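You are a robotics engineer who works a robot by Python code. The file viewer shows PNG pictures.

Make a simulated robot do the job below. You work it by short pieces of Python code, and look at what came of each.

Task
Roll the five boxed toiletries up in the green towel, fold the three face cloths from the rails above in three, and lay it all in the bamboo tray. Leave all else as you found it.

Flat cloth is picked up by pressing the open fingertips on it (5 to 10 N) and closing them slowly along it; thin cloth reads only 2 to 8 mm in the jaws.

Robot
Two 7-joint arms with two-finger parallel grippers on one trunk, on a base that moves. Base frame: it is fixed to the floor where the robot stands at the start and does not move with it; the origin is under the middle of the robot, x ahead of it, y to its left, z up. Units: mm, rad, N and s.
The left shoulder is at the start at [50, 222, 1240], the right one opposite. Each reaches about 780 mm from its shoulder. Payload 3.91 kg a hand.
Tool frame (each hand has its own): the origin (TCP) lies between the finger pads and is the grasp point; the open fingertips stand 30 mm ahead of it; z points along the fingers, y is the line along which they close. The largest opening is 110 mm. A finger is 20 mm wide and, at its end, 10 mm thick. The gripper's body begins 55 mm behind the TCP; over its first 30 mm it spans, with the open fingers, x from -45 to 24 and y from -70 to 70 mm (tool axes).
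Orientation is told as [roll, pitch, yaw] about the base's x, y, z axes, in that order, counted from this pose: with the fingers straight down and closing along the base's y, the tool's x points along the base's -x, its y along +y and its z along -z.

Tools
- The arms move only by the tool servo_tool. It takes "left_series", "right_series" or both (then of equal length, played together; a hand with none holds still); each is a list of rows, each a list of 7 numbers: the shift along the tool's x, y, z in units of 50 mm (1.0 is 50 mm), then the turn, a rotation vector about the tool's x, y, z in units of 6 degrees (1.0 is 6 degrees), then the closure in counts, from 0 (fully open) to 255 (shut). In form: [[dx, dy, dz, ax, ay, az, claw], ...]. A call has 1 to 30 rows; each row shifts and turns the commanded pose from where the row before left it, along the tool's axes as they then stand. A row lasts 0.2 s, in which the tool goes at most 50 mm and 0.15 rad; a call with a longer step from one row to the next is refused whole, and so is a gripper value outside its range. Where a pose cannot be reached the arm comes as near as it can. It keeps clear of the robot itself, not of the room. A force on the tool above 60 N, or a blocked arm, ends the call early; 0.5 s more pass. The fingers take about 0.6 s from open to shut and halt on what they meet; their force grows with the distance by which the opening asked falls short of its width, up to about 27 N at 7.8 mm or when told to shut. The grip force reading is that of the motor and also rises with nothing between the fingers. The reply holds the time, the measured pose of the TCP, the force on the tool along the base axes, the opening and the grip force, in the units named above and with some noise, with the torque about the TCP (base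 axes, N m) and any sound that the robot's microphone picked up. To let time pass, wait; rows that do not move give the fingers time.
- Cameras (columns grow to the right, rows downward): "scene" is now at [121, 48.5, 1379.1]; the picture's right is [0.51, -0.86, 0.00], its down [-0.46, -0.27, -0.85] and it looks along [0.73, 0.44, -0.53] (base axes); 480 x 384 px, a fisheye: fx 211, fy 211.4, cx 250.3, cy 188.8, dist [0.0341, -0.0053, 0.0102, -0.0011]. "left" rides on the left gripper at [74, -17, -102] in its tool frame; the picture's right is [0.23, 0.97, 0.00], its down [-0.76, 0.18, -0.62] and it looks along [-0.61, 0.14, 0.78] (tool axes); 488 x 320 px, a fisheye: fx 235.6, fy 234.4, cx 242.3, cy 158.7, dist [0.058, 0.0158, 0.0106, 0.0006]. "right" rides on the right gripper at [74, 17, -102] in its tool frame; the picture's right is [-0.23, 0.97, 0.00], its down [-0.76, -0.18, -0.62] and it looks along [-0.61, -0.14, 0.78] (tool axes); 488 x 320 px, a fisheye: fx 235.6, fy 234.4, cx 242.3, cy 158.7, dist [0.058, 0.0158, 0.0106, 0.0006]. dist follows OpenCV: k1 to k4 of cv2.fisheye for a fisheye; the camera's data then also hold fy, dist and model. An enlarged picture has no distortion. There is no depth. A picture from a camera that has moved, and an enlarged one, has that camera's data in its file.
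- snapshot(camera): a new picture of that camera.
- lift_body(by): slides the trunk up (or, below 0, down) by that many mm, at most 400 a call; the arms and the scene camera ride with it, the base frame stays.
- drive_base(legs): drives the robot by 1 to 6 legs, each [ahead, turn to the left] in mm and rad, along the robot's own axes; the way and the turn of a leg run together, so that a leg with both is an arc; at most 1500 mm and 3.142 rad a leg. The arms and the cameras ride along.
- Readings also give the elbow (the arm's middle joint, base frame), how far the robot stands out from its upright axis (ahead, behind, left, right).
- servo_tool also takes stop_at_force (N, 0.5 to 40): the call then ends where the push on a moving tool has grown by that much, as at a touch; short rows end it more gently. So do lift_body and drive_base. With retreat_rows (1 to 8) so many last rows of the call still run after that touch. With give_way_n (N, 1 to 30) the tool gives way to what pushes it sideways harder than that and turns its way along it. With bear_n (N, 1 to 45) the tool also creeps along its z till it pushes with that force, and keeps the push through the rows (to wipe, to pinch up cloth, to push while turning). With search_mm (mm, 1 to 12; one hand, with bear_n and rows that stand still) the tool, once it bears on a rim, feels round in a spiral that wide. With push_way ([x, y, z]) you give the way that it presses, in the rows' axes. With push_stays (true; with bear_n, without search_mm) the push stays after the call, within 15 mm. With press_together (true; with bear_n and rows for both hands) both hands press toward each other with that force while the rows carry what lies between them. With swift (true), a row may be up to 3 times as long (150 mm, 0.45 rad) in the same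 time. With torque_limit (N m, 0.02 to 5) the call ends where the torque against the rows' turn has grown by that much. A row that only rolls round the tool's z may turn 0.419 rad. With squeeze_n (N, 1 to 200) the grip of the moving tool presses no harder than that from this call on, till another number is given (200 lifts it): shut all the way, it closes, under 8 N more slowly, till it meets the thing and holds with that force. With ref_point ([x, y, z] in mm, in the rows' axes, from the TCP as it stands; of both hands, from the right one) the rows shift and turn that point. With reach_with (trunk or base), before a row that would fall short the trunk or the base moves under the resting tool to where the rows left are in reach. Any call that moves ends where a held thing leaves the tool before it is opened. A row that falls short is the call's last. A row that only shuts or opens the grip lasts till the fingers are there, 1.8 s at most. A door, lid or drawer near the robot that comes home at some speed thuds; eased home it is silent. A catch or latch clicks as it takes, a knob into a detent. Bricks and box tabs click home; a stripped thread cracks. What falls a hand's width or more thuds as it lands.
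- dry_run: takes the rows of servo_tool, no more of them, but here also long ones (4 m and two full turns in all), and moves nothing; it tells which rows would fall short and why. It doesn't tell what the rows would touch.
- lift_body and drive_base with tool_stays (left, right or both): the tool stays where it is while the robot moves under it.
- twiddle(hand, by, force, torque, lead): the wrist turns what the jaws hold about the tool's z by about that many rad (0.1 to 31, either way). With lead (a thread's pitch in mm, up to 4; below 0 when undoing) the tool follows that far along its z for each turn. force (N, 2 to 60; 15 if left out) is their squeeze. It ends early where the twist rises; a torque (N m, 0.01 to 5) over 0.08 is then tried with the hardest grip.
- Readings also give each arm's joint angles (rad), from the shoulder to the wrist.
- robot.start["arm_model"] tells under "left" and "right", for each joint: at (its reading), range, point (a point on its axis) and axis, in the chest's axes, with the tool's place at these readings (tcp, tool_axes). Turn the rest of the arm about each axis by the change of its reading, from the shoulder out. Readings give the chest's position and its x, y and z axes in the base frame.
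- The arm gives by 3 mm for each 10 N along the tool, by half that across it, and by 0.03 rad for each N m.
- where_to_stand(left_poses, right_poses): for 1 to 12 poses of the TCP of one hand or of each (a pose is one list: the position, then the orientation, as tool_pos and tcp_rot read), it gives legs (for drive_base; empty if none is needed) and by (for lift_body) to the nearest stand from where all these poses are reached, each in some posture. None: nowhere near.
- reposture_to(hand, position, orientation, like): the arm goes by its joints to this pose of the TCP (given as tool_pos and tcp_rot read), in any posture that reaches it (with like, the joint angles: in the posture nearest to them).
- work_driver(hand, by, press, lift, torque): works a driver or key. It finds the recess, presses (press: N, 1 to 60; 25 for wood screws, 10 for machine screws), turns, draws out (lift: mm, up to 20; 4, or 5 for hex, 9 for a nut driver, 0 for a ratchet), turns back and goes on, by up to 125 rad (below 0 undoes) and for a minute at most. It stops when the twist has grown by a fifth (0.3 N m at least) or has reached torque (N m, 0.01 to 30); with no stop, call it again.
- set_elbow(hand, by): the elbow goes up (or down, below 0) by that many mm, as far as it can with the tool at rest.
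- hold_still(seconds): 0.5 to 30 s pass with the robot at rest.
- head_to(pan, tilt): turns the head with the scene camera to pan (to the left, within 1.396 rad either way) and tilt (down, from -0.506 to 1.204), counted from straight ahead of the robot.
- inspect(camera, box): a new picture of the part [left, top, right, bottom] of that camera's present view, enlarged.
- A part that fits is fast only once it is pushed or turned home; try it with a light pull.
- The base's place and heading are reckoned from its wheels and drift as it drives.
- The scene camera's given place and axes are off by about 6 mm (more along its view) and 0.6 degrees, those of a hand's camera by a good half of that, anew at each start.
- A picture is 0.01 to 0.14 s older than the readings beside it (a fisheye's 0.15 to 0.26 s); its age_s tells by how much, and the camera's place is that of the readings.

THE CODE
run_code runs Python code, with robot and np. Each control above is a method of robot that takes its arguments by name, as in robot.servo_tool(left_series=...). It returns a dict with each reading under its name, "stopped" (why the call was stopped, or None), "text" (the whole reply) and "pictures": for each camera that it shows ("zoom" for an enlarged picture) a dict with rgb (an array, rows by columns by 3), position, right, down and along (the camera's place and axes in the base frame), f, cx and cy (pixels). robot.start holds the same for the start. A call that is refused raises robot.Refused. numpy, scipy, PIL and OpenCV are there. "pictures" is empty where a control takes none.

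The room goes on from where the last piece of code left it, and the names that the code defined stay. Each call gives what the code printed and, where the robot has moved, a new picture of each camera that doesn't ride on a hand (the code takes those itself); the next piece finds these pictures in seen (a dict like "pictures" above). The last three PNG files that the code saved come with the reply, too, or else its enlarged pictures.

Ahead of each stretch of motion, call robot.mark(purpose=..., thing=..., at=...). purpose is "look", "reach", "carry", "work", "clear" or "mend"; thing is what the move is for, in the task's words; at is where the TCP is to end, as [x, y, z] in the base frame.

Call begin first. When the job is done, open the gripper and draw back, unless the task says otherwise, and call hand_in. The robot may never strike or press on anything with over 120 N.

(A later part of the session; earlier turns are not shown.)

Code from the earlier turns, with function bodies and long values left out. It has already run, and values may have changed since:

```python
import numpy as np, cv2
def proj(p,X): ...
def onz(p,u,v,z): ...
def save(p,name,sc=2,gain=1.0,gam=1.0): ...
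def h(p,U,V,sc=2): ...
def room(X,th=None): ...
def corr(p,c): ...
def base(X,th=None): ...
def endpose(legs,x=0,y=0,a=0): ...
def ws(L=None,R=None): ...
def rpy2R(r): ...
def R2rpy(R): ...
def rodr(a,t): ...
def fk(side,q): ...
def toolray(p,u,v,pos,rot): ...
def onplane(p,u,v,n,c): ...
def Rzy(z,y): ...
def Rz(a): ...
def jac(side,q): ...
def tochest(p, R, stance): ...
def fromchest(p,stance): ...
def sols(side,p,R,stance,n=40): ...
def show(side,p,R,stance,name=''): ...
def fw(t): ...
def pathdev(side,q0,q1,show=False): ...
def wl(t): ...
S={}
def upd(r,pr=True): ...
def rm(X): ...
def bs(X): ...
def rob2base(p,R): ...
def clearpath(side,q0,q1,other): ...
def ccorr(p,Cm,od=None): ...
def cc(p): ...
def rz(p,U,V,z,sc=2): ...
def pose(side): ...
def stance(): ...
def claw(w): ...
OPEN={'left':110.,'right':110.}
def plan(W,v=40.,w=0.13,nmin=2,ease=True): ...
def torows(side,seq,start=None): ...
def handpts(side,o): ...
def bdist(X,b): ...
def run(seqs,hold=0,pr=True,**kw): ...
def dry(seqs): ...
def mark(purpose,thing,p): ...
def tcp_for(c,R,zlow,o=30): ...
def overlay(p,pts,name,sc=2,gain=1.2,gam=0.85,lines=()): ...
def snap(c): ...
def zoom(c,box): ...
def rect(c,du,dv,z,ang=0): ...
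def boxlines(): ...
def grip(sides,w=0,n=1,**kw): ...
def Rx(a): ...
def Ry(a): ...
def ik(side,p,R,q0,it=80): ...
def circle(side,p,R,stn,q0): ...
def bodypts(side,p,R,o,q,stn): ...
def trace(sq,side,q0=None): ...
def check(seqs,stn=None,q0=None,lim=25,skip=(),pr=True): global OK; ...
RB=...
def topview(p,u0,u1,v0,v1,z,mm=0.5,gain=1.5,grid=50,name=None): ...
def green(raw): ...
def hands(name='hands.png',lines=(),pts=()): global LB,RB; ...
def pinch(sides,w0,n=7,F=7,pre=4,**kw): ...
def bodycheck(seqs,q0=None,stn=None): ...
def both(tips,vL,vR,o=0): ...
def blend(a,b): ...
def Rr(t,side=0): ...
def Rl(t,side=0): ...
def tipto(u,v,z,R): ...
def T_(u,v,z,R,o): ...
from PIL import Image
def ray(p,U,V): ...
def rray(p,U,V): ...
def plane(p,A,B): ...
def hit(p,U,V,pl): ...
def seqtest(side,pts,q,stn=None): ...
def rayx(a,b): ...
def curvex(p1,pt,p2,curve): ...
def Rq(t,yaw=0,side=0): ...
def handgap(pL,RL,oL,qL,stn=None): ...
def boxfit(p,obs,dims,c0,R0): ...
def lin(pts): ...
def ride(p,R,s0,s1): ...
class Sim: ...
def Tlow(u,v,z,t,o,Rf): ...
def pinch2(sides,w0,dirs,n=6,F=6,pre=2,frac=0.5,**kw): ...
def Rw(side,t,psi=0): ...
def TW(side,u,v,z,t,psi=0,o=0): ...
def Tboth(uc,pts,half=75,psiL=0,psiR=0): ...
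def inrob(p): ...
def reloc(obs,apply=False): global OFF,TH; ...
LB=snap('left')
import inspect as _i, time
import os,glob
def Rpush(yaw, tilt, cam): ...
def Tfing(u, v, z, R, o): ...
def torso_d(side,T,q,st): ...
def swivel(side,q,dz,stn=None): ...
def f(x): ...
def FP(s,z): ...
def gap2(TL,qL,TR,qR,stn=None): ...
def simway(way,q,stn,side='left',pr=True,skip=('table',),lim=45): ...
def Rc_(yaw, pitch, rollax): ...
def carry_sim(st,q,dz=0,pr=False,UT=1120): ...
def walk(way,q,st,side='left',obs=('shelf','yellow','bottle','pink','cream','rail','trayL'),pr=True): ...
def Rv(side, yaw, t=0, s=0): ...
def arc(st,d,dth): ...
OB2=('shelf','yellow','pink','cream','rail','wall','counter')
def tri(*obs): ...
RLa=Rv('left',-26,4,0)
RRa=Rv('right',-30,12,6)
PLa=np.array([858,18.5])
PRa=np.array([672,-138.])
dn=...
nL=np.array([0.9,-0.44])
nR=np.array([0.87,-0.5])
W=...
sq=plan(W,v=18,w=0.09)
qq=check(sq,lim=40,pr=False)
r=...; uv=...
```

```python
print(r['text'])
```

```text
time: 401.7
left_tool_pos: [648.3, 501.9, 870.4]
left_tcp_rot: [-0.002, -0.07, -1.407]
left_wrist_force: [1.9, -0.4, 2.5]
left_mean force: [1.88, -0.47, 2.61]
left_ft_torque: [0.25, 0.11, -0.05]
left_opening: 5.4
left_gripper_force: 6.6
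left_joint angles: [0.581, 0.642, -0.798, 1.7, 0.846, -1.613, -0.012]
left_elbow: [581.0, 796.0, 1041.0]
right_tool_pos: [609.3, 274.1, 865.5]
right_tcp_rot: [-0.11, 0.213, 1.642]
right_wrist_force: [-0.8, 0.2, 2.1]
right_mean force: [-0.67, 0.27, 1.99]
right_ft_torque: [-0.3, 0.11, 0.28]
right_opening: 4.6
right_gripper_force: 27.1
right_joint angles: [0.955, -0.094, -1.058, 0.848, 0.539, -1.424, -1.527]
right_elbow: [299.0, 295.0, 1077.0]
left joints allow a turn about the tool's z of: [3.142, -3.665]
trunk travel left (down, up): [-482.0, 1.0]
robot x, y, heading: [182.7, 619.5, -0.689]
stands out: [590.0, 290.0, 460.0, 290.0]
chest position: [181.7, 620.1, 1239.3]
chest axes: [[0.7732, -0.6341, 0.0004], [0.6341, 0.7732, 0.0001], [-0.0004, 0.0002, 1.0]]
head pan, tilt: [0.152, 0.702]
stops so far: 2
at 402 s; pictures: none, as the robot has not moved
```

```python
sq=plan(W,v=18,w=0.09); qq=check(sq,lim=40,pr=False)
if OK:
    mark('mend','green towel with the toiletries',sq['left'][-1][0]); r=run(sq,hold=1,squeeze_n=27); time.sleep(0.4); hands()
    uv=proj(cc(snap('scene')),bs(np.array([690,-70,850.])))[0]; Z=zoom('scene',[uv[0]-56,uv[1]-56,uv[0]+56,uv[1]+56]); overlay(Z,[],'z3.png',gain=1.7)
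```

```text
t=405.1 stopped=None base=[182.7, 619.5, -0.689] chest z=1239.3
left: p=[ 786.2 -122.8  876.9] z=[0.0, -0.17, -0.99] y=[0.04, -0.98, 0.17] F=[0.05 1.8  1.4 ] open=5.1 gf=4.8 elbow=[ 884.  180. 1083.]
     q=[0.97, 0.26, -1.07, 1.07, 0.85, -1.39, -1.12]
right: p=[551.22 -53.03 872.4 ] z=[-0.03, -0.07, -1.0] y=[-0.0, 1.0, -0.07] F=[ 0.35 -0.37  0.2 ] open=4.3 gf=26.4 elbow=[318. 110. 999.]
     q=[0.56, 0.25, -0.76, 1.62, 0.48, -1.84, -0.55]
  | left joints allow a turn about the tool's z of: [1.92, -4.712] | right joints allow a turn about the tool's z of: [2.094, -2.793] | stops so far: 2
   err {'left': [0.4, -0.0, -0.6], 'right': [0.2, -1.6, -0.5]}
at 407 s; pictures: scene, hands.png, z3.png
```

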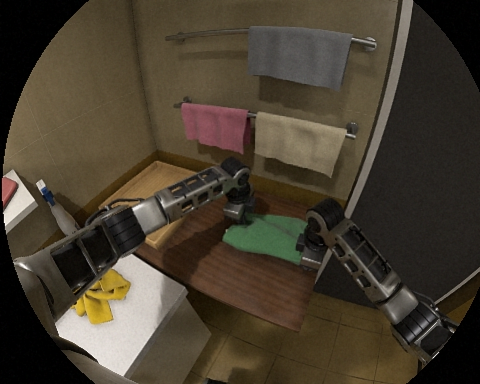

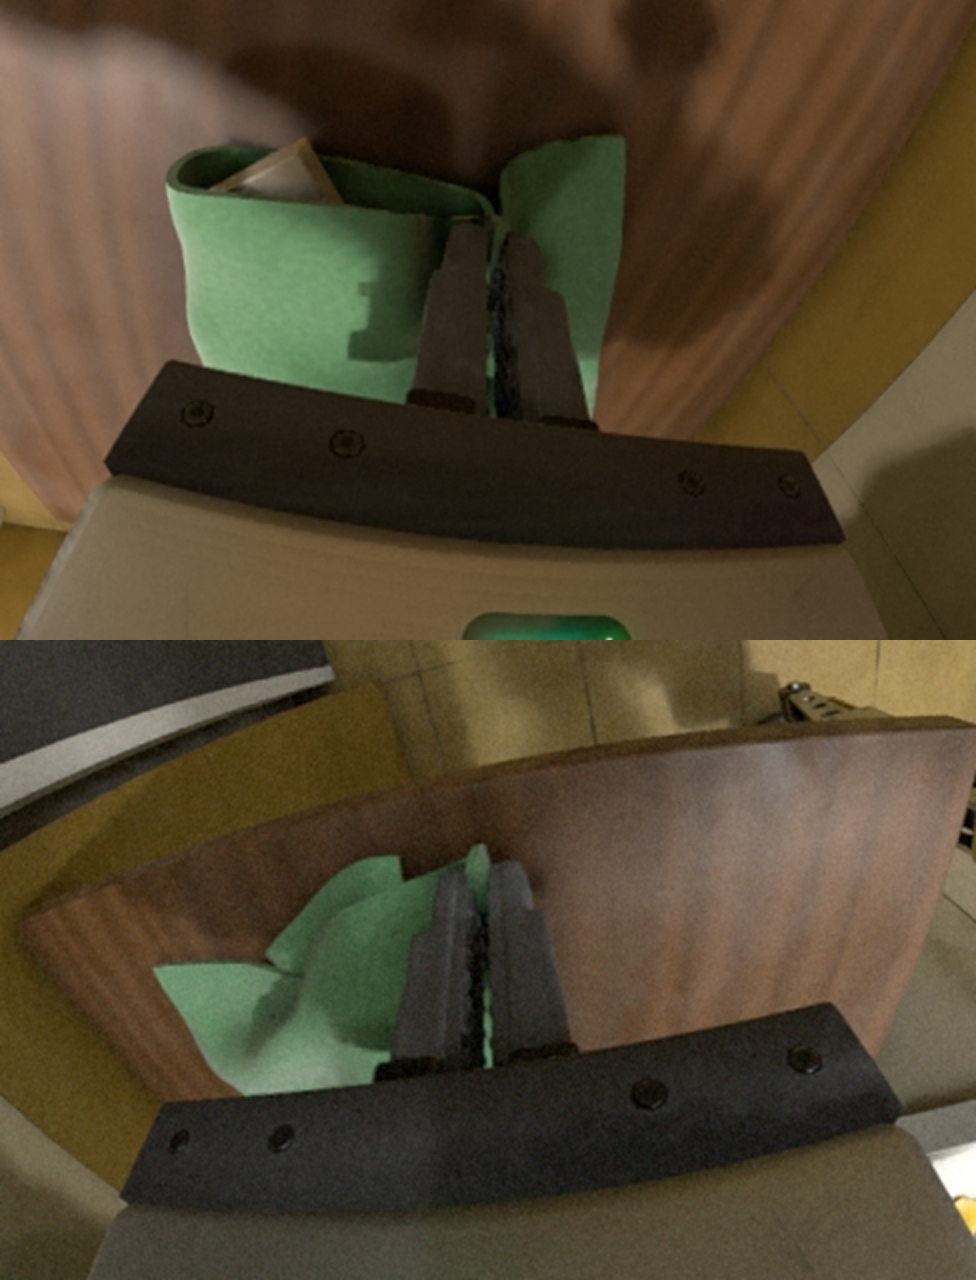

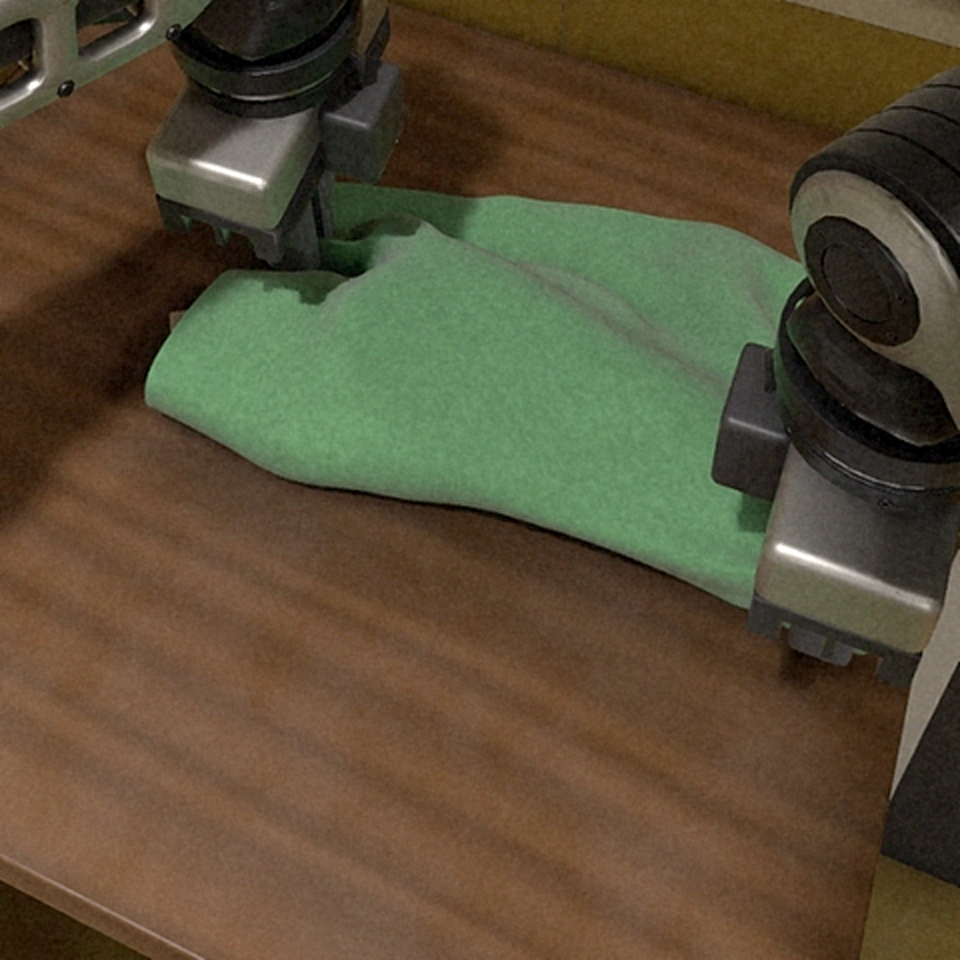

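```python
pl=pose('left'); pr_=pose('right')
sq0={'left':[(pl[0],pl[1],22)],'right':[(pr_[0],pr_[1],22)]}; OPEN.update(left=22,right=22)
RLb=Rv('left',-90,0,16); RRb=Rv('right',-90,0,16)
W={'left':[(pl[0]+[0,0,35],pl[1],28),T_(765,-150,915,RLb,30)],'right':[(pr_[0]+[0,0,35],pr_[1],28),T_(600,-160,915,RRb,30)]}
sq=plan(W,v=30); 
for s_ in sq: sq[s_]=sq0[s_]*2+sq[s_]
qq=check(sq,lim=40); print(min(gap2(a,qq['left'],b,qq['right']) for a,b in zip(sq['left'],sq['right'])))
if OK:
    mark('mend','green towel, outer edge',sq['left'][-1][0]); r=run(sq,squeeze_n=200); time.sleep(0.4); hands()
    Z=zoom('scene',[uv[0]-56,uv[1]-56,uv[0]+56,uv[1]+56]); overlay(Z,[],'z3.png',gain=1.7)
    a=topview(LB,500,850,-280,0,833,mm=0.5,gain=1.7,name='a.png'); b=topview(RB,500,850,-280,0,833,mm=0.5,gain=1.7,name='b.png')
    Image.fromarray(np.hstack([np.array(Image.open(n)) for n in('a.png','b.png')])).save('tv.png'); os.remove('a.png'); os.remove('b.png')
```

```text
left rows 9 ikerr 0.0001 margin 0.52 J 6 q [1.05, 0.27, -1.05, 1.21, 0.83, -1.45, -1.07] elbow [ 890.  170. 1102.]
     {('tip', 'table'): (13.7, 0), ('fing', 'table'): (37.7, 1)}
right rows 9 ikerr 0.0001 margin 0.1 J 6 q [0.88, 0.17, -0.85, 1.35, 0.49, -1.71, -0.56] elbow [ 362.   50. 1060.]
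     {('tip', 'table'): (10.6, 1), ('fing', 'table'): (35.2, 1)}
(73, 'wrist', 'wrist')
at 407 s; pictures: none, as the robot has not moved
```

```python
def tv2(u0,u1,v0,v1,z,ps=None,mm=0.5,gain=1.7):
    ims=[]
    for p in ps or (LB,RB):
        topview(p,u0,u1,v0,v1,z,mm=mm,gain=gain,name='a_.png'); ims.append(np.array(Image.open('a_.png'))); os.remove('a_.png')
    Image.fromarray(np.hstack(ims)).save('tv.png')
def zs(c,half=56,name='z3.png',gain=1.7):
    global Z
    uv=proj(cc(snap('scene')),bs(np.array(c,float)))[0]; Z=zoom('scene',[uv[0]-half,uv[1]-half,uv[0]+half,uv[1]+half]); overlay(Z,[],name,gain=gain); return Z
mark('mend','green towel, outer edge',sq['left'][-1][0]); r=run(sq,squeeze_n=200); time.sleep(0.4); hands(); zs([690,-70,850]); tv2(500,850,-280,0,833)
```

```text
t=414.1 stopped=None base=[182.7, 619.5, -0.689] chest z=1239.3
left: p=[ 764.61 -141.92  943.  ] z=[0.0, -0.27, -0.96] y=[0.0, -0.96, 0.27] F=[1.79 2.17 0.8 ] open=28.1 gf=0.0 elbow=[ 888.  169. 1102.]
     q=[1.04, 0.26, -1.05, 1.2, 0.83, -1.45, -1.07]
right: p=[ 599.96 -150.8   944.1 ] z=[-0.0, -0.28, -0.96] y=[0.0, 0.96, -0.28] F=[-0.09  0.56 -0.7 ] open=28.4 gf=0.0 elbow=[ 370.   58. 1051.]
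     q=[0.83, 0.13, -0.78, 1.36, 0.42, -1.74, -0.61]
  | left joints allow a turn about the tool's z of: [2.094, -4.712] | right joints allow a turn about the tool's z of: [2.967, -2.793] | stops so far: 2
   err {'left': [-0.4, -0.2, -0.8], 'right': [-0.0, 0.9, 0.3]}
at 416 s; pictures: scene, hands.png, z3.png, tv.png
```

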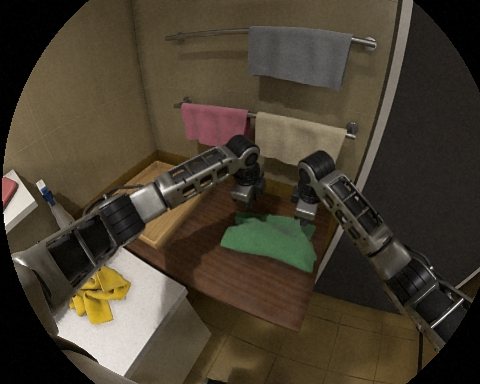

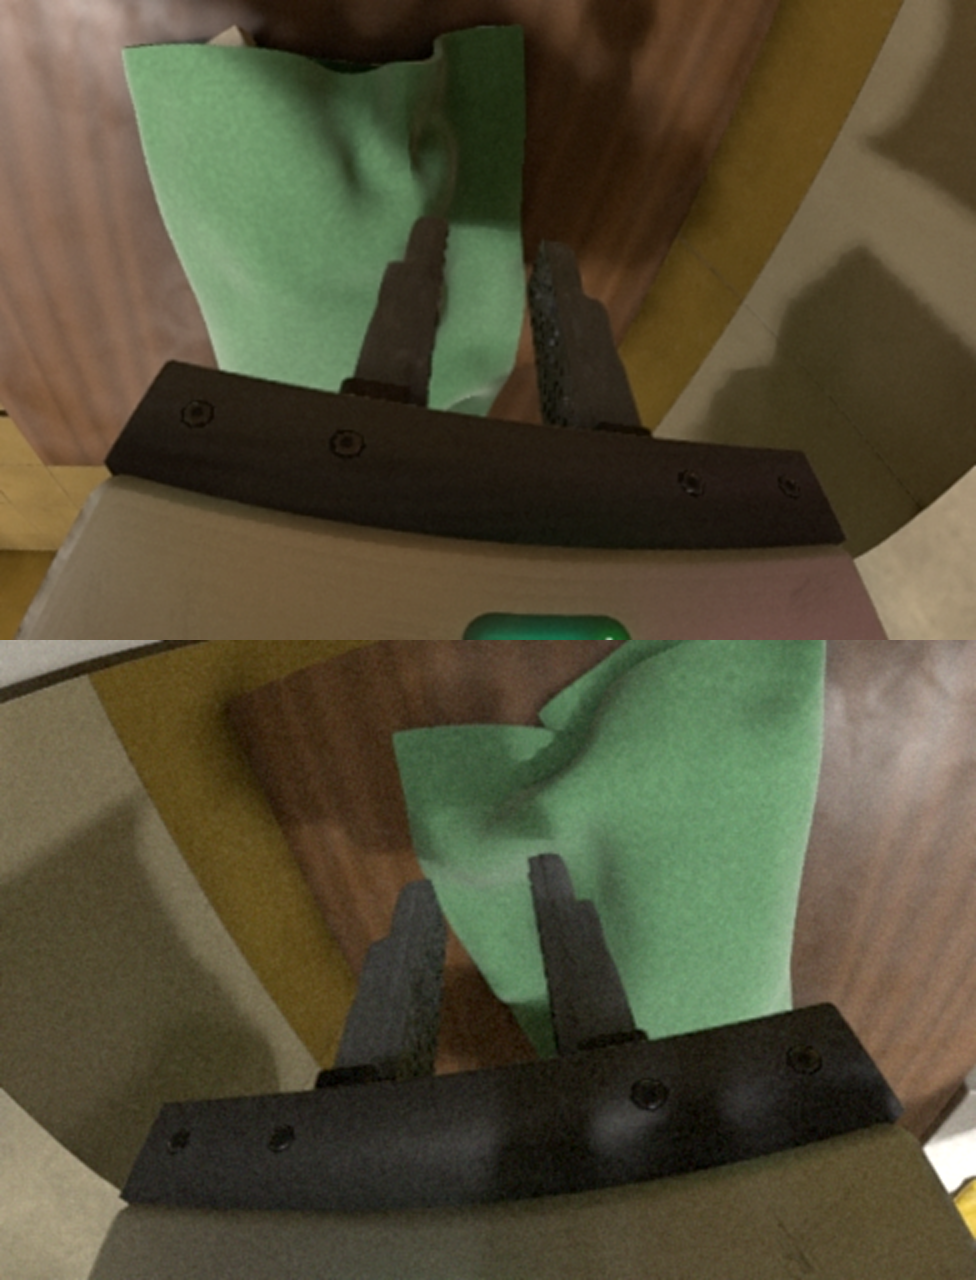

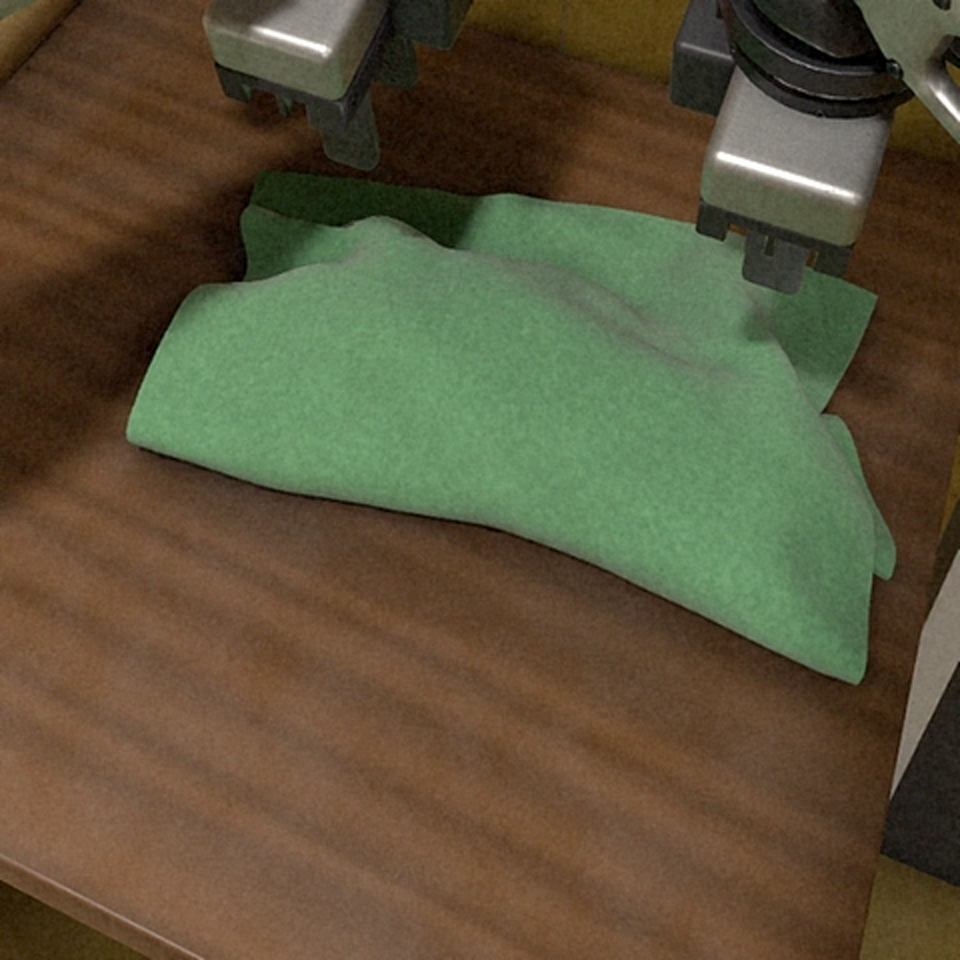

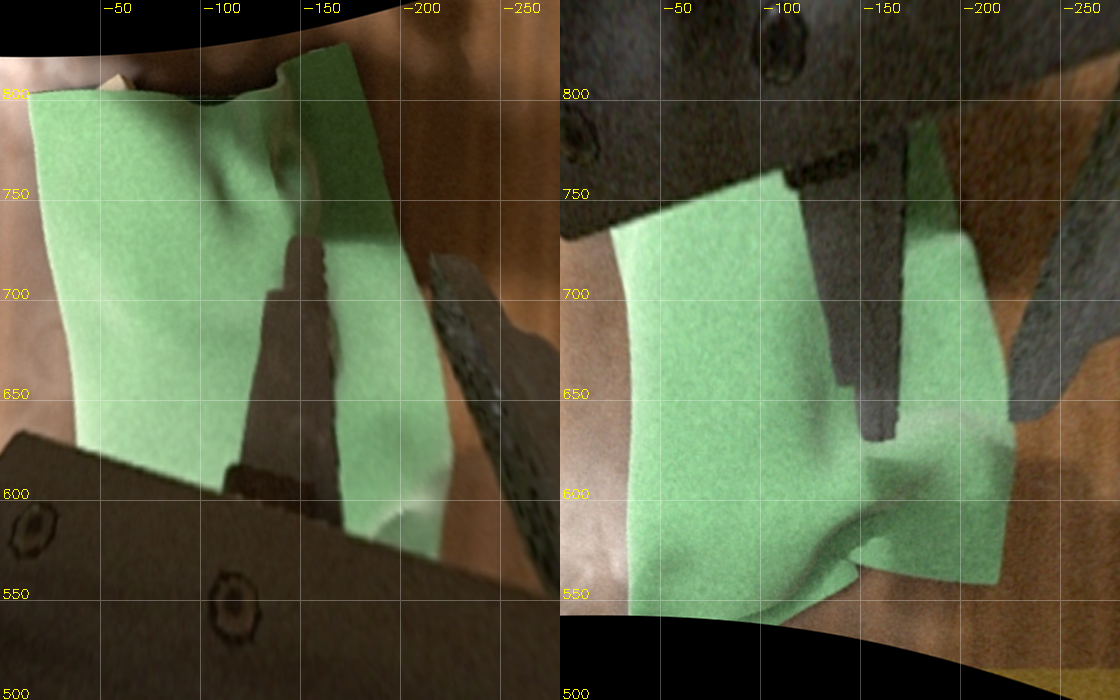

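```python
RLb=Rv('left',-76,0,3); RRb=Rv('right',-90,0,6)
W={'left':[T_(765,-170,870,RLb,23),T_(765,-171,837,RLb,23)],'right':[T_(594,-193,870,RRb,26),T_(594,-196,838,RRb,26)]}
sq=plan(W,v=[30,16]); qq=check(sq,lim=30); print(min(gap2(a,qq['left'],b,qq['right']) for a,b in zip(sq['left'],sq['right'])))
if OK:
    mark('mend','green towel, outer edge',sq['left'][-1][0]); r=run(sq,pr=False)
    r=pinch2(['left','right'],24,{'left':[-0.25,0.97,0],'right':[0,1,0]},n=5,F=6,pre=3); time.sleep(0.4); hands()
```

```text
left rows 7 ikerr 1.9471 margin 0.01 J 7 q [1.5, -0.39, -1.41, 0.04, 1.7, -1.31, -2.99] elbow [ 705.  110. 1224.]
     {('bar', 'cream'): (21.6, 3), ('tip', 'table'): (5.9, 6)}
right rows 7 ikerr 0.0001 margin 0.3 J 6 q [0.95, 0.01, -0.74, 0.76, 0.51, -1.48, -0.83] elbow [ 409.   48. 1077.]
     {('bar', 'cream'): (10.6, 2), ('flange', 'cream'): (22.5, 3), ('neck', 'cream'): (25.3, 6), ('wrist', 'cream'): (17.0, 6), ('tip', 'table'): (5.6, 6)}
(36, 'fore', 'wrist')
at 416 s; pictures: none, as the robot has not moved
```

```python
st=stance()[:3]+(1160,)
qL1=walk([ride(*pose('left'),stance(),st)+(28,),pose('left')+(28,)],np.array(S['left_joint angles']),st,obs=OB2); qR1=walk([ride(*pose('right'),stance(),st)+(28,),pose('right')+(28,)],np.array(S['right_joint angles']),st,'right',obs=OB2)
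WL=[pose('left')+(28,),T_(765,-171,837,RLb,23),T_(760,-135,895,Rv('left',-80,0,12),0),T_(755,-50,935,Rv('left',-88,0,16),0),T_(752,50,905,Rv('left',-90,0,14),0),T_(750,125,845,Rv('left',-90,0,12),0)]
WR=[pose('right')+(28,),T_(594,-196,838,RRb,26),T_(592,-150,895,Rv('right',-90,0,14),0),T_(585,-55,935,Rv('right',-90,0,16),0),T_(582,50,905,Rv('right',-90,0,14),0),T_(580,125,845,Rv('right',-90,0,12),0)]
print('left'); q=walk(WL,qL1,st,obs=OB2); print('right'); q2=walk(WR,qR1,st,'right',obs=OB2)
bodycheck({'left':[WL[-1]],'right':[WR[-1]]},{'left':q,'right':q2},st)
```

```text
[ 765. -150.  914.] m 0.39 J 6 e 0.0 [1.16, 0.27, -0.99, 1.28, 0.89, -1.62, -1.04] [ 895.  157. 1054.] {'cream': (57, 'bar')}
   [ 600. -159.  915.] m 0.1 J 6 e 0.0 [0.98, 0.14, -0.77, 1.42, 0.53, -1.91, -0.57] [ 373.   33. 1007.] {'cream': (48, 'bar')}
left
   [ 765. -171.  837.] m 0.39 J 2 e 0.0 [1.22, -0.01, -1.01, 0.59, 0.9, -1.52, -1.08] [ 816.  123. 1069.] {'cream': (30, 'wrist'), 'pink': (59, 'bar')}
   [ 760. -135.  895.] m 0.33 J 6 e 0.0 [1.13, 0.25, -1.0, 1.27, 0.87, -1.68, -0.86] [ 887.  157. 1046.] {'cream': (40, 'bar'), 'pink': (64, 'bar')}
   [755. -50. 935.] m 0.19 J 6 e 0.0 [1.05, 0.46, -0.95, 1.81, 0.94, -1.82, -0.76] [ 940.  199. 1033.] {}
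   [752.  50. 905.] m 0.14 J 6 e 0.0 [0.86, 0.63, -0.95, 2.2, 0.96, -1.86, -0.61] [ 971.  254. 1007.] {'yellow': (60, 'elbow')}
   [750. 125. 845.] m 0.12 J 4 e 0.0 [0.65, 0.77, -1.05, 2.39, 0.8, -1.77, -0.53] [989. 315. 987.] {'yellow': (40, 'elbow')}
right
   [ 594. -196.  838.] m 0.17 J 6 e 0.0 [1.02, 0.07, -0.75, 0.96, 0.6, -1.69, -0.77] [ 394.   32. 1018.] {'cream': (17, 'wrist'), 'rail': (61, 'wrist')}
   [ 592. -150.  895.] m 0.11 J 6 e 0.0 [0.94, 0.17, -0.77, 1.45, 0.55, -1.9, -0.57] [364.  39. 996.] {'cream': (30, 'bar'), 'rail': (69, 'wrist')}
   [585. -55. 935.] m 0.1 J 6 e 0.0 [1.17, 0.39, -1.17, 1.88, 0.98, -1.91, -0.03] [ 310.    7. 1058.] {}
   [582.  50. 905.] m 0.1 J 6 e 0.0 [1.17, 0.37, -1.37, 2.16, 1.05, -1.91, 0.34] [ 317.    9. 1054.] {}
   [580. 125. 845.] m 0.1 J 6 e 0.0 [1.02, 0.29, -1.54, 2.25, 0.88, -1.89, 0.53] [ 333.   30. 1009.] {}
  torso left {}
  torso right {}
at 416 s; pictures: none, as the robot has not moved
```

```python
mark('mend','green towel, outer edge',W['left'][-1][0]); r=upd(robot.lift_body(by=-75,tool_stays='both'))
sq=plan(W,v=[30,16]); qq=check(sq,lim=30); g_=min(gap2(a,qq['left'],b,qq['right']) for a,b in zip(sq['left'],sq['right'])); print(g_)
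if OK and g_[0]>20:
    r=run(sq,pr=False); print(r['stopped'])
    r=pinch2(['left','right'],24,{'left':[-0.25,0.97,0],'right':[0,1,0]},n=5,F=6,pre=3); time.sleep(0.4); hands()
```

```text
t=417.3 stopped=None base=[182.7, 619.5, -0.689] chest z=1165.6
left: p=[ 764.58 -142.14  944.3 ] z=[0.0, -0.27, -0.96] y=[0.0, -0.96, 0.27] F=[-0.44  0.07  0.8 ] open=28.1 gf=0.1 elbow=[ 895.  157. 1060.]
     q=[1.16, 0.27, -1.01, 1.27, 0.9, -1.6, -1.04]
right: p=[ 599.94 -150.66  945.2 ] z=[-0.0, -0.28, -0.96] y=[0.0, 0.96, -0.28] F=[ 1.01  1.25 -1.1 ] open=28.4 gf=0.1 elbow=[ 378.   40. 1004.]
     q=[0.94, 0.12, -0.72, 1.43, 0.46, -1.92, -0.61]
  | stops so far: 2
left rows 7 ikerr 0.0 margin 0.38 J 2 q [1.22, -0.02, -1.03, 0.58, 0.91, -1.51, -1.09] elbow [ 815.  123. 1074.]
     {('bar', 'cream'): (21.7, 3), ('tip', 'table'): (5.9, 6)}
right rows 7 ikerr 0.0001 margin 0.13 J 6 q [1.01, 0.06, -0.72, 0.95, 0.56, -1.68, -0.78] elbow [ 397.   35. 1019.]
     {('bar', 'cream'): (10.6, 2), ('flange', 'cream'): (22.5, 3), ('neck', 'cream'): (25.3, 6), ('wrist', 'cream'): (17.0, 6), ('tip', 'table'): (5.6, 6)}
(73, 'wrist', 'wrist')
None
t=421.3 stopped=None base=[182.7, 619.5, -0.689] chest z=1165.7
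left: p=[ 762.   -160.07  861.6 ] z=[0.02, -0.06, -1.0] y=[0.24, -0.97, 0.06] F=[ 0.09 -3.5   5.6 ] open=0.0 gf=20.9 elbow=[ 827.  132. 1061.]
     q=[1.18, 0.02, -1.03, 0.7, 0.88, -1.53, -1.03]
right: p=[ 594.71 -183.88  863.7 ] z=[0.01, -0.11, -0.99] y=[-0.0, 0.99, -0.11] F=[ 0.87 -3.44  7.4 ] open=1.1 gf=0.0 elbow=[ 394.   41. 1007.]
     q=[0.96, 0.07, -0.7, 1.02, 0.53, -1.7, -0.77]
  | left joints allow a turn about the tool's z of: [1.92, -4.189] | right joints allow a turn about the tool's z of: [4.014, -2.443] | stops so far: 2
at 422 s; pictures: scene, hands.png
```

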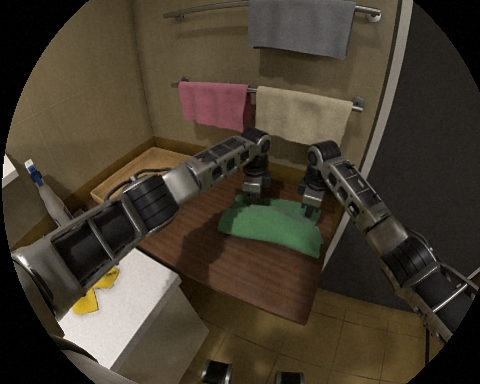

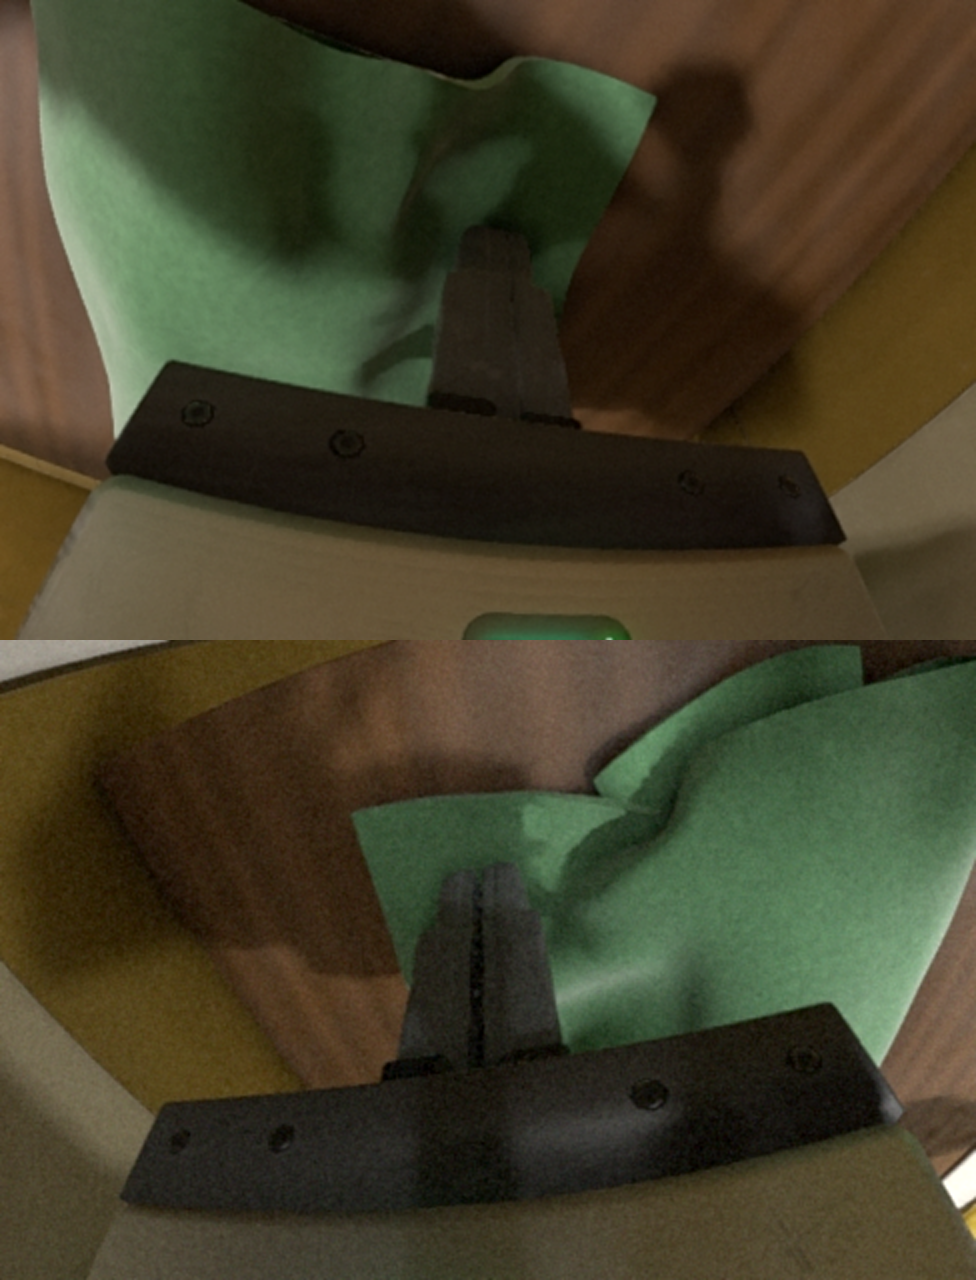

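```python
RLb=Rv('left',-76,0,-0.8); RRb=Rv('right',-90,0,-0.8)
W={'left':[T_(763,-164,841,Rv('left',-76,0,2),14),T_(765,-171,841,RLb,27),T_(765,-171,835,RLb,27)],'right':[T_(594,-187,842,Rv('right',-90,0,4),14),T_(590,-188,842,RRb,29),T_(590,-188,835.5,RRb,29)]}
sq=plan(W,v=8,nmin=5); qq=check(sq,lim=30); dry(sq)
```

```text
left rows 5 ikerr 0.0026 margin 0.05 J 4 q [1.35, -0.22, -0.99, 0.08, 0.93, -1.42, -1.3] elbow [ 758.  109. 1114.]
     {('tip', 'table'): (4.7, 4), ('wrist', 'cream'): (16.0, 3), ('neck', 'cream'): (28.5, 4), ('fing', 'table'): (29.6, 4)}
right rows 5 ikerr 0.0001 margin 0.27 J 6 q [1.05, 0.02, -0.66, 0.81, 0.59, -1.73, -0.85] elbow [ 409.   33. 1030.]
     {('tip', 'table'): (5.2, 4), ('wrist', 'cream'): (-1.1, 3), ('flange', 'cream'): (16.7, 3), ('neck', 'cream'): (11.4, 3)}
dry: every row is in reach
at 422 s; pictures: scene
```

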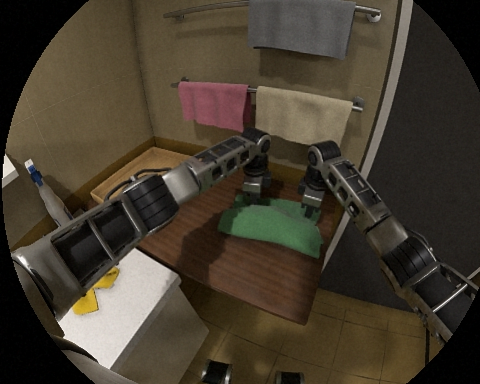

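```python
for d in (0,20,30):
    st=arc(stance(),d,0); print(d)
    WL=[pose('left')+(28,),T_(785,-166,835,Rv('left',-76,0,-0.5),25),T_(775,-130,895,Rv('left',-80,0,10),0),T_(760,-50,935,Rv('left',-88,0,14),0),T_(758,50,905,Rv('left',-90,0,10),0),T_(758,125,845,Rv('left',-90,0,4),0)]
    walk(WL,np.array(S['left_joint angles']),st,obs=OB2)
Zt=zoom('left',[190,0,370,180]); overlay(Zt,[],'z.png',gain=2.6)
print([rz(LB,U,V,833).round() for U,V in((655,97),(600,215),(572,285),(525,60),(470,80))])
```

```text
0
   [ 785. -166.  835.] m 0.35 J 2 e 0.0 [1.27, -0.06, -1.0, 0.39, 0.93, -1.51, -1.2] [ 805.  118. 1088.] {'cream': (22, 'wrist'), 'pink': (40, 'wrist'), 'rail': (66, 'wrist')}
   [ 775. -130.  895.] m 0.32 J 6 e 0.0 [1.13, 0.27, -1.0, 1.25, 0.9, -1.68, -0.9] [ 893.  161. 1051.] {'cream': (41, 'bar'), 'pink': (53, 'bar')}
   [760. -50. 935.] m 0.18 J 6 e 0.0 [1.05, 0.46, -0.95, 1.78, 0.96, -1.82, -0.78] [ 939.  199. 1038.] {}
   [758.  50. 905.] m 0.12 J 6 e 0.0 [0.87, 0.62, -0.94, 2.13, 1.01, -1.88, -0.64] [ 970.  252. 1013.] {'yellow': (66, 'elbow')}
   [758. 125. 845.] m 0.13 J 6 e 0.0 [0.68, 0.74, -1.02, 2.28, 0.95, -1.82, -0.58] [985. 304. 993.] {'yellow': (46, 'elbow'), 'counter': (64, 'tip')}
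20
   [ 785. -166.  835.] m 0.41 J 6 e 0.0 [1.18, 0.07, -1.01, 0.71, 0.92, -1.6, -1.07] [ 844.  115. 1062.] {'cream': (22, 'wrist'), 'pink': (40, 'wrist'), 'rail': (66, 'wrist')}
   [ 775. -130.  895.] m 0.29 J 6 e 0.0 [1.09, 0.31, -0.99, 1.37, 0.9, -1.72, -0.84] [ 907.  151. 1042.] {'cream': (41, 'bar'), 'pink': (53, 'bar')}
   [760. -50. 935.] m 0.15 J 6 e 0.0 [1.02, 0.48, -0.94, 1.86, 0.96, -1.85, -0.74] [ 948.  187. 1033.] {}
   [758.  50. 905.] m 0.1 J 6 e 0.0 [0.84, 0.64, -0.94, 2.21, 1.01, -1.91, -0.59] [ 977.  239. 1009.] {'yellow': (62, 'elbow')}
   [758. 125. 845.] m 0.11 J 6 e 0.0 [0.65, 0.76, -1.02, 2.35, 0.93, -1.84, -0.54] [991. 293. 990.] {'yellow': (43, 'elbow'), 'counter': (64, 'tip')}
30
   [ 785. -166.  835.] m 0.38 J 6 e 0.0 [1.15, 0.11, -1.01, 0.82, 0.92, -1.63, -1.02] [ 857.  112. 1053.] {'cream': (22, 'wrist'), 'pink': (40, 'wrist'), 'rail': (66, 'wrist')}
   [ 775. -130.  895.] m 0.27 J 6 e 0.0 [1.07, 0.32, -0.98, 1.42, 0.9, -1.74, -0.81] [ 914.  146. 1038.] {'cream': (41, 'bar'), 'pink': (53, 'bar')}
   [760. -50. 935.] m 0.14 J 6 e 0.0 [1.0, 0.49, -0.94, 1.91, 0.96, -1.87, -0.71] [ 953.  181. 1030.] {}
   [758.  50. 905.] m 0.1 J 6 e 0.0 [0.84, 0.65, -0.96, 2.25, 1.02, -1.91, -0.56] [ 982.  232. 1010.] {'yellow': (63, 'elbow')}
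   [758. 125. 845.] m 0.12 J 6 e 0.0 [0.64, 0.77, -1.05, 2.38, 0.92, -1.83, -0.51] [996. 286. 991.] {'yellow': (44, 'elbow'), 'counter': (64, 'tip')}
[array([ 829., -181.,  833.]), array([ 789., -188.,  833.]), array([ 763., -194.,  833.]), array([ 819., -144.,  833.]), array([ 808., -133.,  833.])]
at 422 s; pictures: z.png
```

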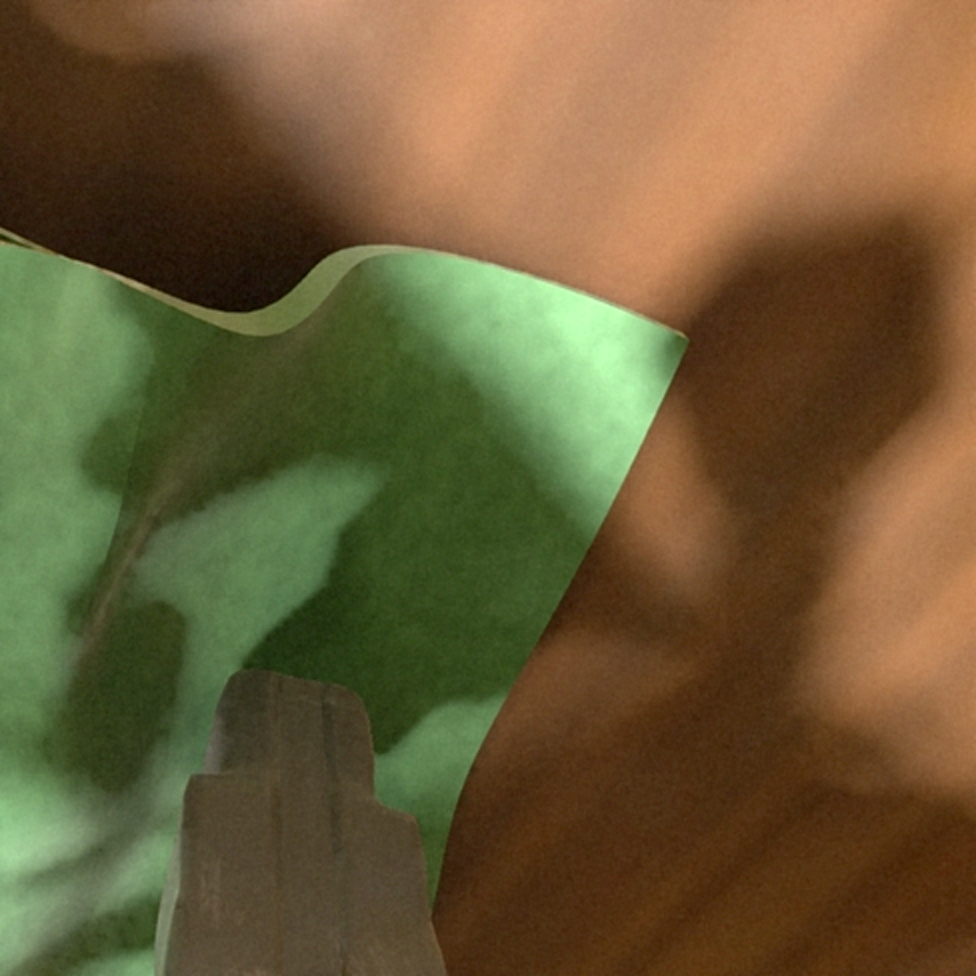

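```python
RLb=Rv('left',-78,0,-0.3); RRb=Rv('right',-90,0,-0.3)
W={'left':[T_(768,-163,841,Rv('left',-76,0,2),14),T_(785,-165,842,RLb,27),T_(785,-165,835,RLb,27)],'right':[T_(594,-186,842,Rv('right',-90,0,4),14),T_(590,-186,842,RRb,29),T_(590,-186,835.5,RRb,29)]}
sq=plan(W,v=8,nmin=5); qq=check(sq,lim=30)
mark('mend','green towel, outer edge',sq['left'][-1][0]); r=run(sq,hold=1)
r=pinch2(['left','right'],28,{'left':[-0.2,0.98,0],'right':[0,1,0]},n=6,F=7,pre=4,frac=0.3); time.sleep(0.4); hands()
```

```text
left rows 6 ikerr 0.0 margin 0.36 J 2 q [1.26, -0.04, -1.01, 0.44, 0.93, -1.52, -1.22] elbow [ 810.  120. 1084.]
     {('tip', 'table'): (4.9, 5), ('fing', 'table'): (29.9, 5), ('wrist', 'cream'): (23.9, 5)}
right rows 6 ikerr 0.0001 margin 0.26 J 6 q [1.03, 0.03, -0.67, 0.84, 0.58, -1.73, -0.84] elbow [ 407.   34. 1026.]
     {('tip', 'table'): (5.4, 5), ('wrist', 'cream'): (2.8, 4), ('flange', 'cream'): (19.3, 3), ('neck', 'cream'): (15.0, 4)}
t=424.4 stopped=None base=[182.7, 619.5, -0.689] chest z=1165.6
left: p=[ 785.81 -165.6   862.2 ] z=[-0.0, 0.01, -1.0] y=[0.21, -0.98, -0.01] F=[-0.06  0.78  2.7 ] open=25.9 gf=0.0 elbow=[ 806.  119. 1086.]
     q=[1.26, -0.05, -1.0, 0.4, 0.92, -1.5, -1.23]
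right: p=[ 589.82 -185.07  863.5 ] z=[-0.01, 0.01, -1.0] y=[0.0, 1.0, 0.01] F=[-0.07  1.28  5.7 ] open=29.4 gf=0.1 elbow=[ 407.   34. 1025.]
     q=[1.03, 0.03, -0.67, 0.84, 0.58, -1.74, -0.84]
  | left joints allow a turn about the tool's z of: [1.745, -4.189] | right joints allow a turn about the tool's z of: [4.189, -2.269] | stops so far: 2
   err {'left': [0.8, -0.4, -2.8], 'right': [-0.2, 1.1, -2.0]}
t=427.7 stopped=None base=[182.7, 619.5, -0.689] chest z=1165.7
left: p=[ 783.47 -159.4   861.7 ] z=[0.0, 0.01, -1.0] y=[0.21, -0.98, -0.01] F=[ 1.19 -1.95  6.9 ] open=4.1 gf=5.6 elbow=[ 817.  124. 1076.]
     q=[1.23, -0.01, -1.0, 0.51, 0.92, -1.54, -1.19]
right: p=[ 589.97 -179.16  863.1 ] z=[-0.01, 0.01, -1.0] y=[0.0, 1.0, 0.01] F=[-0.89 -0.22  8.2 ] open=4.1 gf=6.5 elbow=[ 404.   36. 1020.]
     q=[1.01, 0.04, -0.67, 0.89, 0.58, -1.75, -0.82]
  | left joints allow a turn about the tool's z of: [1.745, -4.363] | right joints allow a turn about the tool's z of: [4.189, -2.269] | stops so far: 2
at 428 s; pictures: scene, hands.png
```

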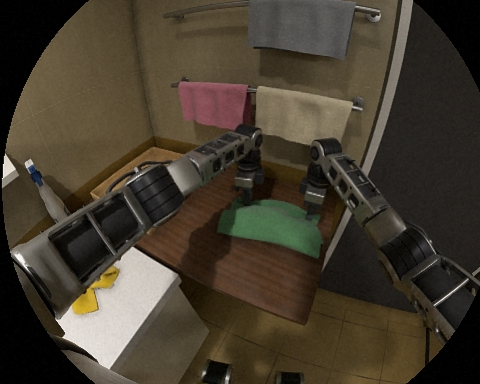

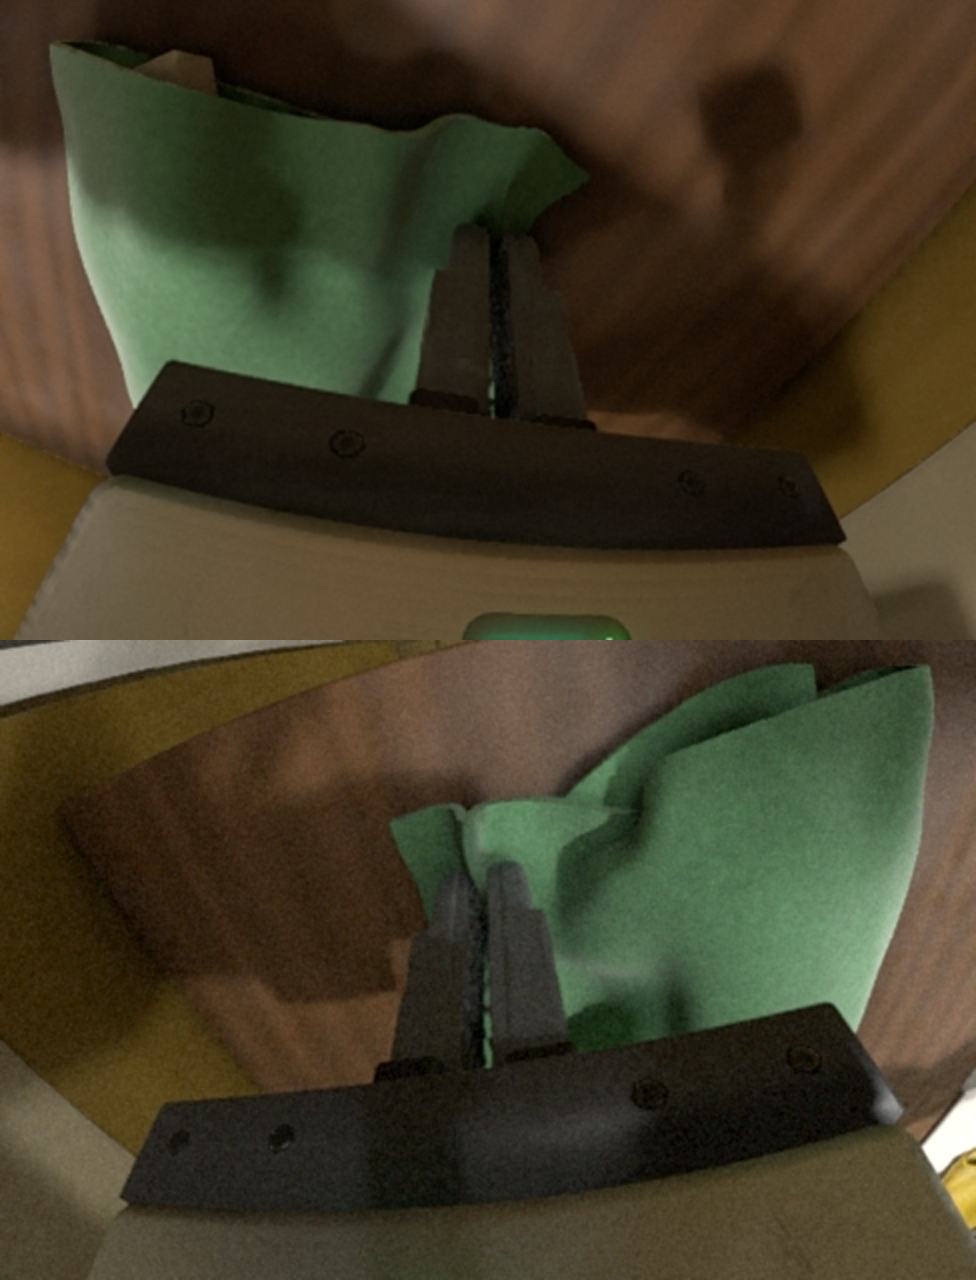

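```python
W={'left':[T_(783,-152,860,Rv('left',-78,0,3),0),T_(779,-120,898,Rv('left',-82,0,10),0),T_(772,-45,935,Rv('left',-88,0,14),0),T_(770,50,908,Rv('left',-90,0,10),0),T_(770,118,850,Rv('left',-90,0,4),0)],
   'right':[T_(589,-170,862,Rv('right',-90,0,4),0),T_(586,-132,900,Rv('right',-90,0,13),0),T_(578,-50,935,Rv('right',-90,0,16),0),T_(574,48,908,Rv('right',-90,0,14),0),T_(572,116,850,Rv('right',-90,0,10),0)]}
sq=plan(W,v=22,w=0.1); qq=check(sq,lim=45); bodycheck(sq); dry(sq)
n1=9
mark('mend','green towel, outer flap',sq['left'][-1][0]); r=run({k:v[:n1] for k,v in sq.items()}); time.sleep(0.4); hands(); zs([690,-70,880],70)
```

```text
left rows 19 ikerr 0.0001 margin 0.12 J 6 q [0.67, 0.76, -0.97, 2.26, 0.97, -1.83, -0.63] elbow [988. 308. 995.]
     {('tip', 'table'): (10.9, 0), ('fing', 'table'): (35.9, 0), ('wrist', 'cream'): (34.4, 0), ('bar', 'cream'): (39.5, 1)}
right rows 19 ikerr 0.0001 margin 0.1 J 6 q [1.01, 0.35, -1.5, 2.24, 0.91, -1.87, 0.47] elbow [ 316.   31. 1015.]
     {('tip', 'table'): (12.5, 0), ('fing', 'table'): (37.4, 0), ('bar', 'cream'): (29.0, 1), ('flange', 'cream'): (29.4, 0), ('neck', 'cream'): (28.0, 0), ('wrist', 'cream'): (16.6, 0)}
  torso left {}
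  torso right {}
dry: every row is in reach
t=432.4 stopped=None base=[182.7, 619.5, -0.689] chest z=1165.1
left: p=[772.28 -39.74 960.6 ] z=[0.01, -0.24, -0.97] y=[0.04, -0.97, 0.24] F=[1.16 0.77 0.6 ] open=3.8 gf=5.0 elbow=[ 952.  206. 1045.]
     q=[1.06, 0.51, -0.98, 1.79, 1.0, -1.79, -0.78]
right: p=[577.48 -44.59 959.9 ] z=[0.01, -0.27, -0.96] y=[-0.0, 0.96, -0.27] F=[ 0.51  0.37 -1.2 ] open=3.8 gf=6.6 elbow=[ 315.   25. 1023.]
     q=[1.01, 0.35, -1.01, 1.91, 0.84, -2.0, -0.13]
  | left joints allow a turn about the tool's z of: [2.269, -3.84] | right joints allow a turn about the tool's z of: [3.142, -3.142] | stops so far: 2
   err {'left': [0.4, 1.1, -3.4], 'right': [-0.7, 0.5, -3.8]}
at 434 s; pictures: scene, hands.png, z3.png
```

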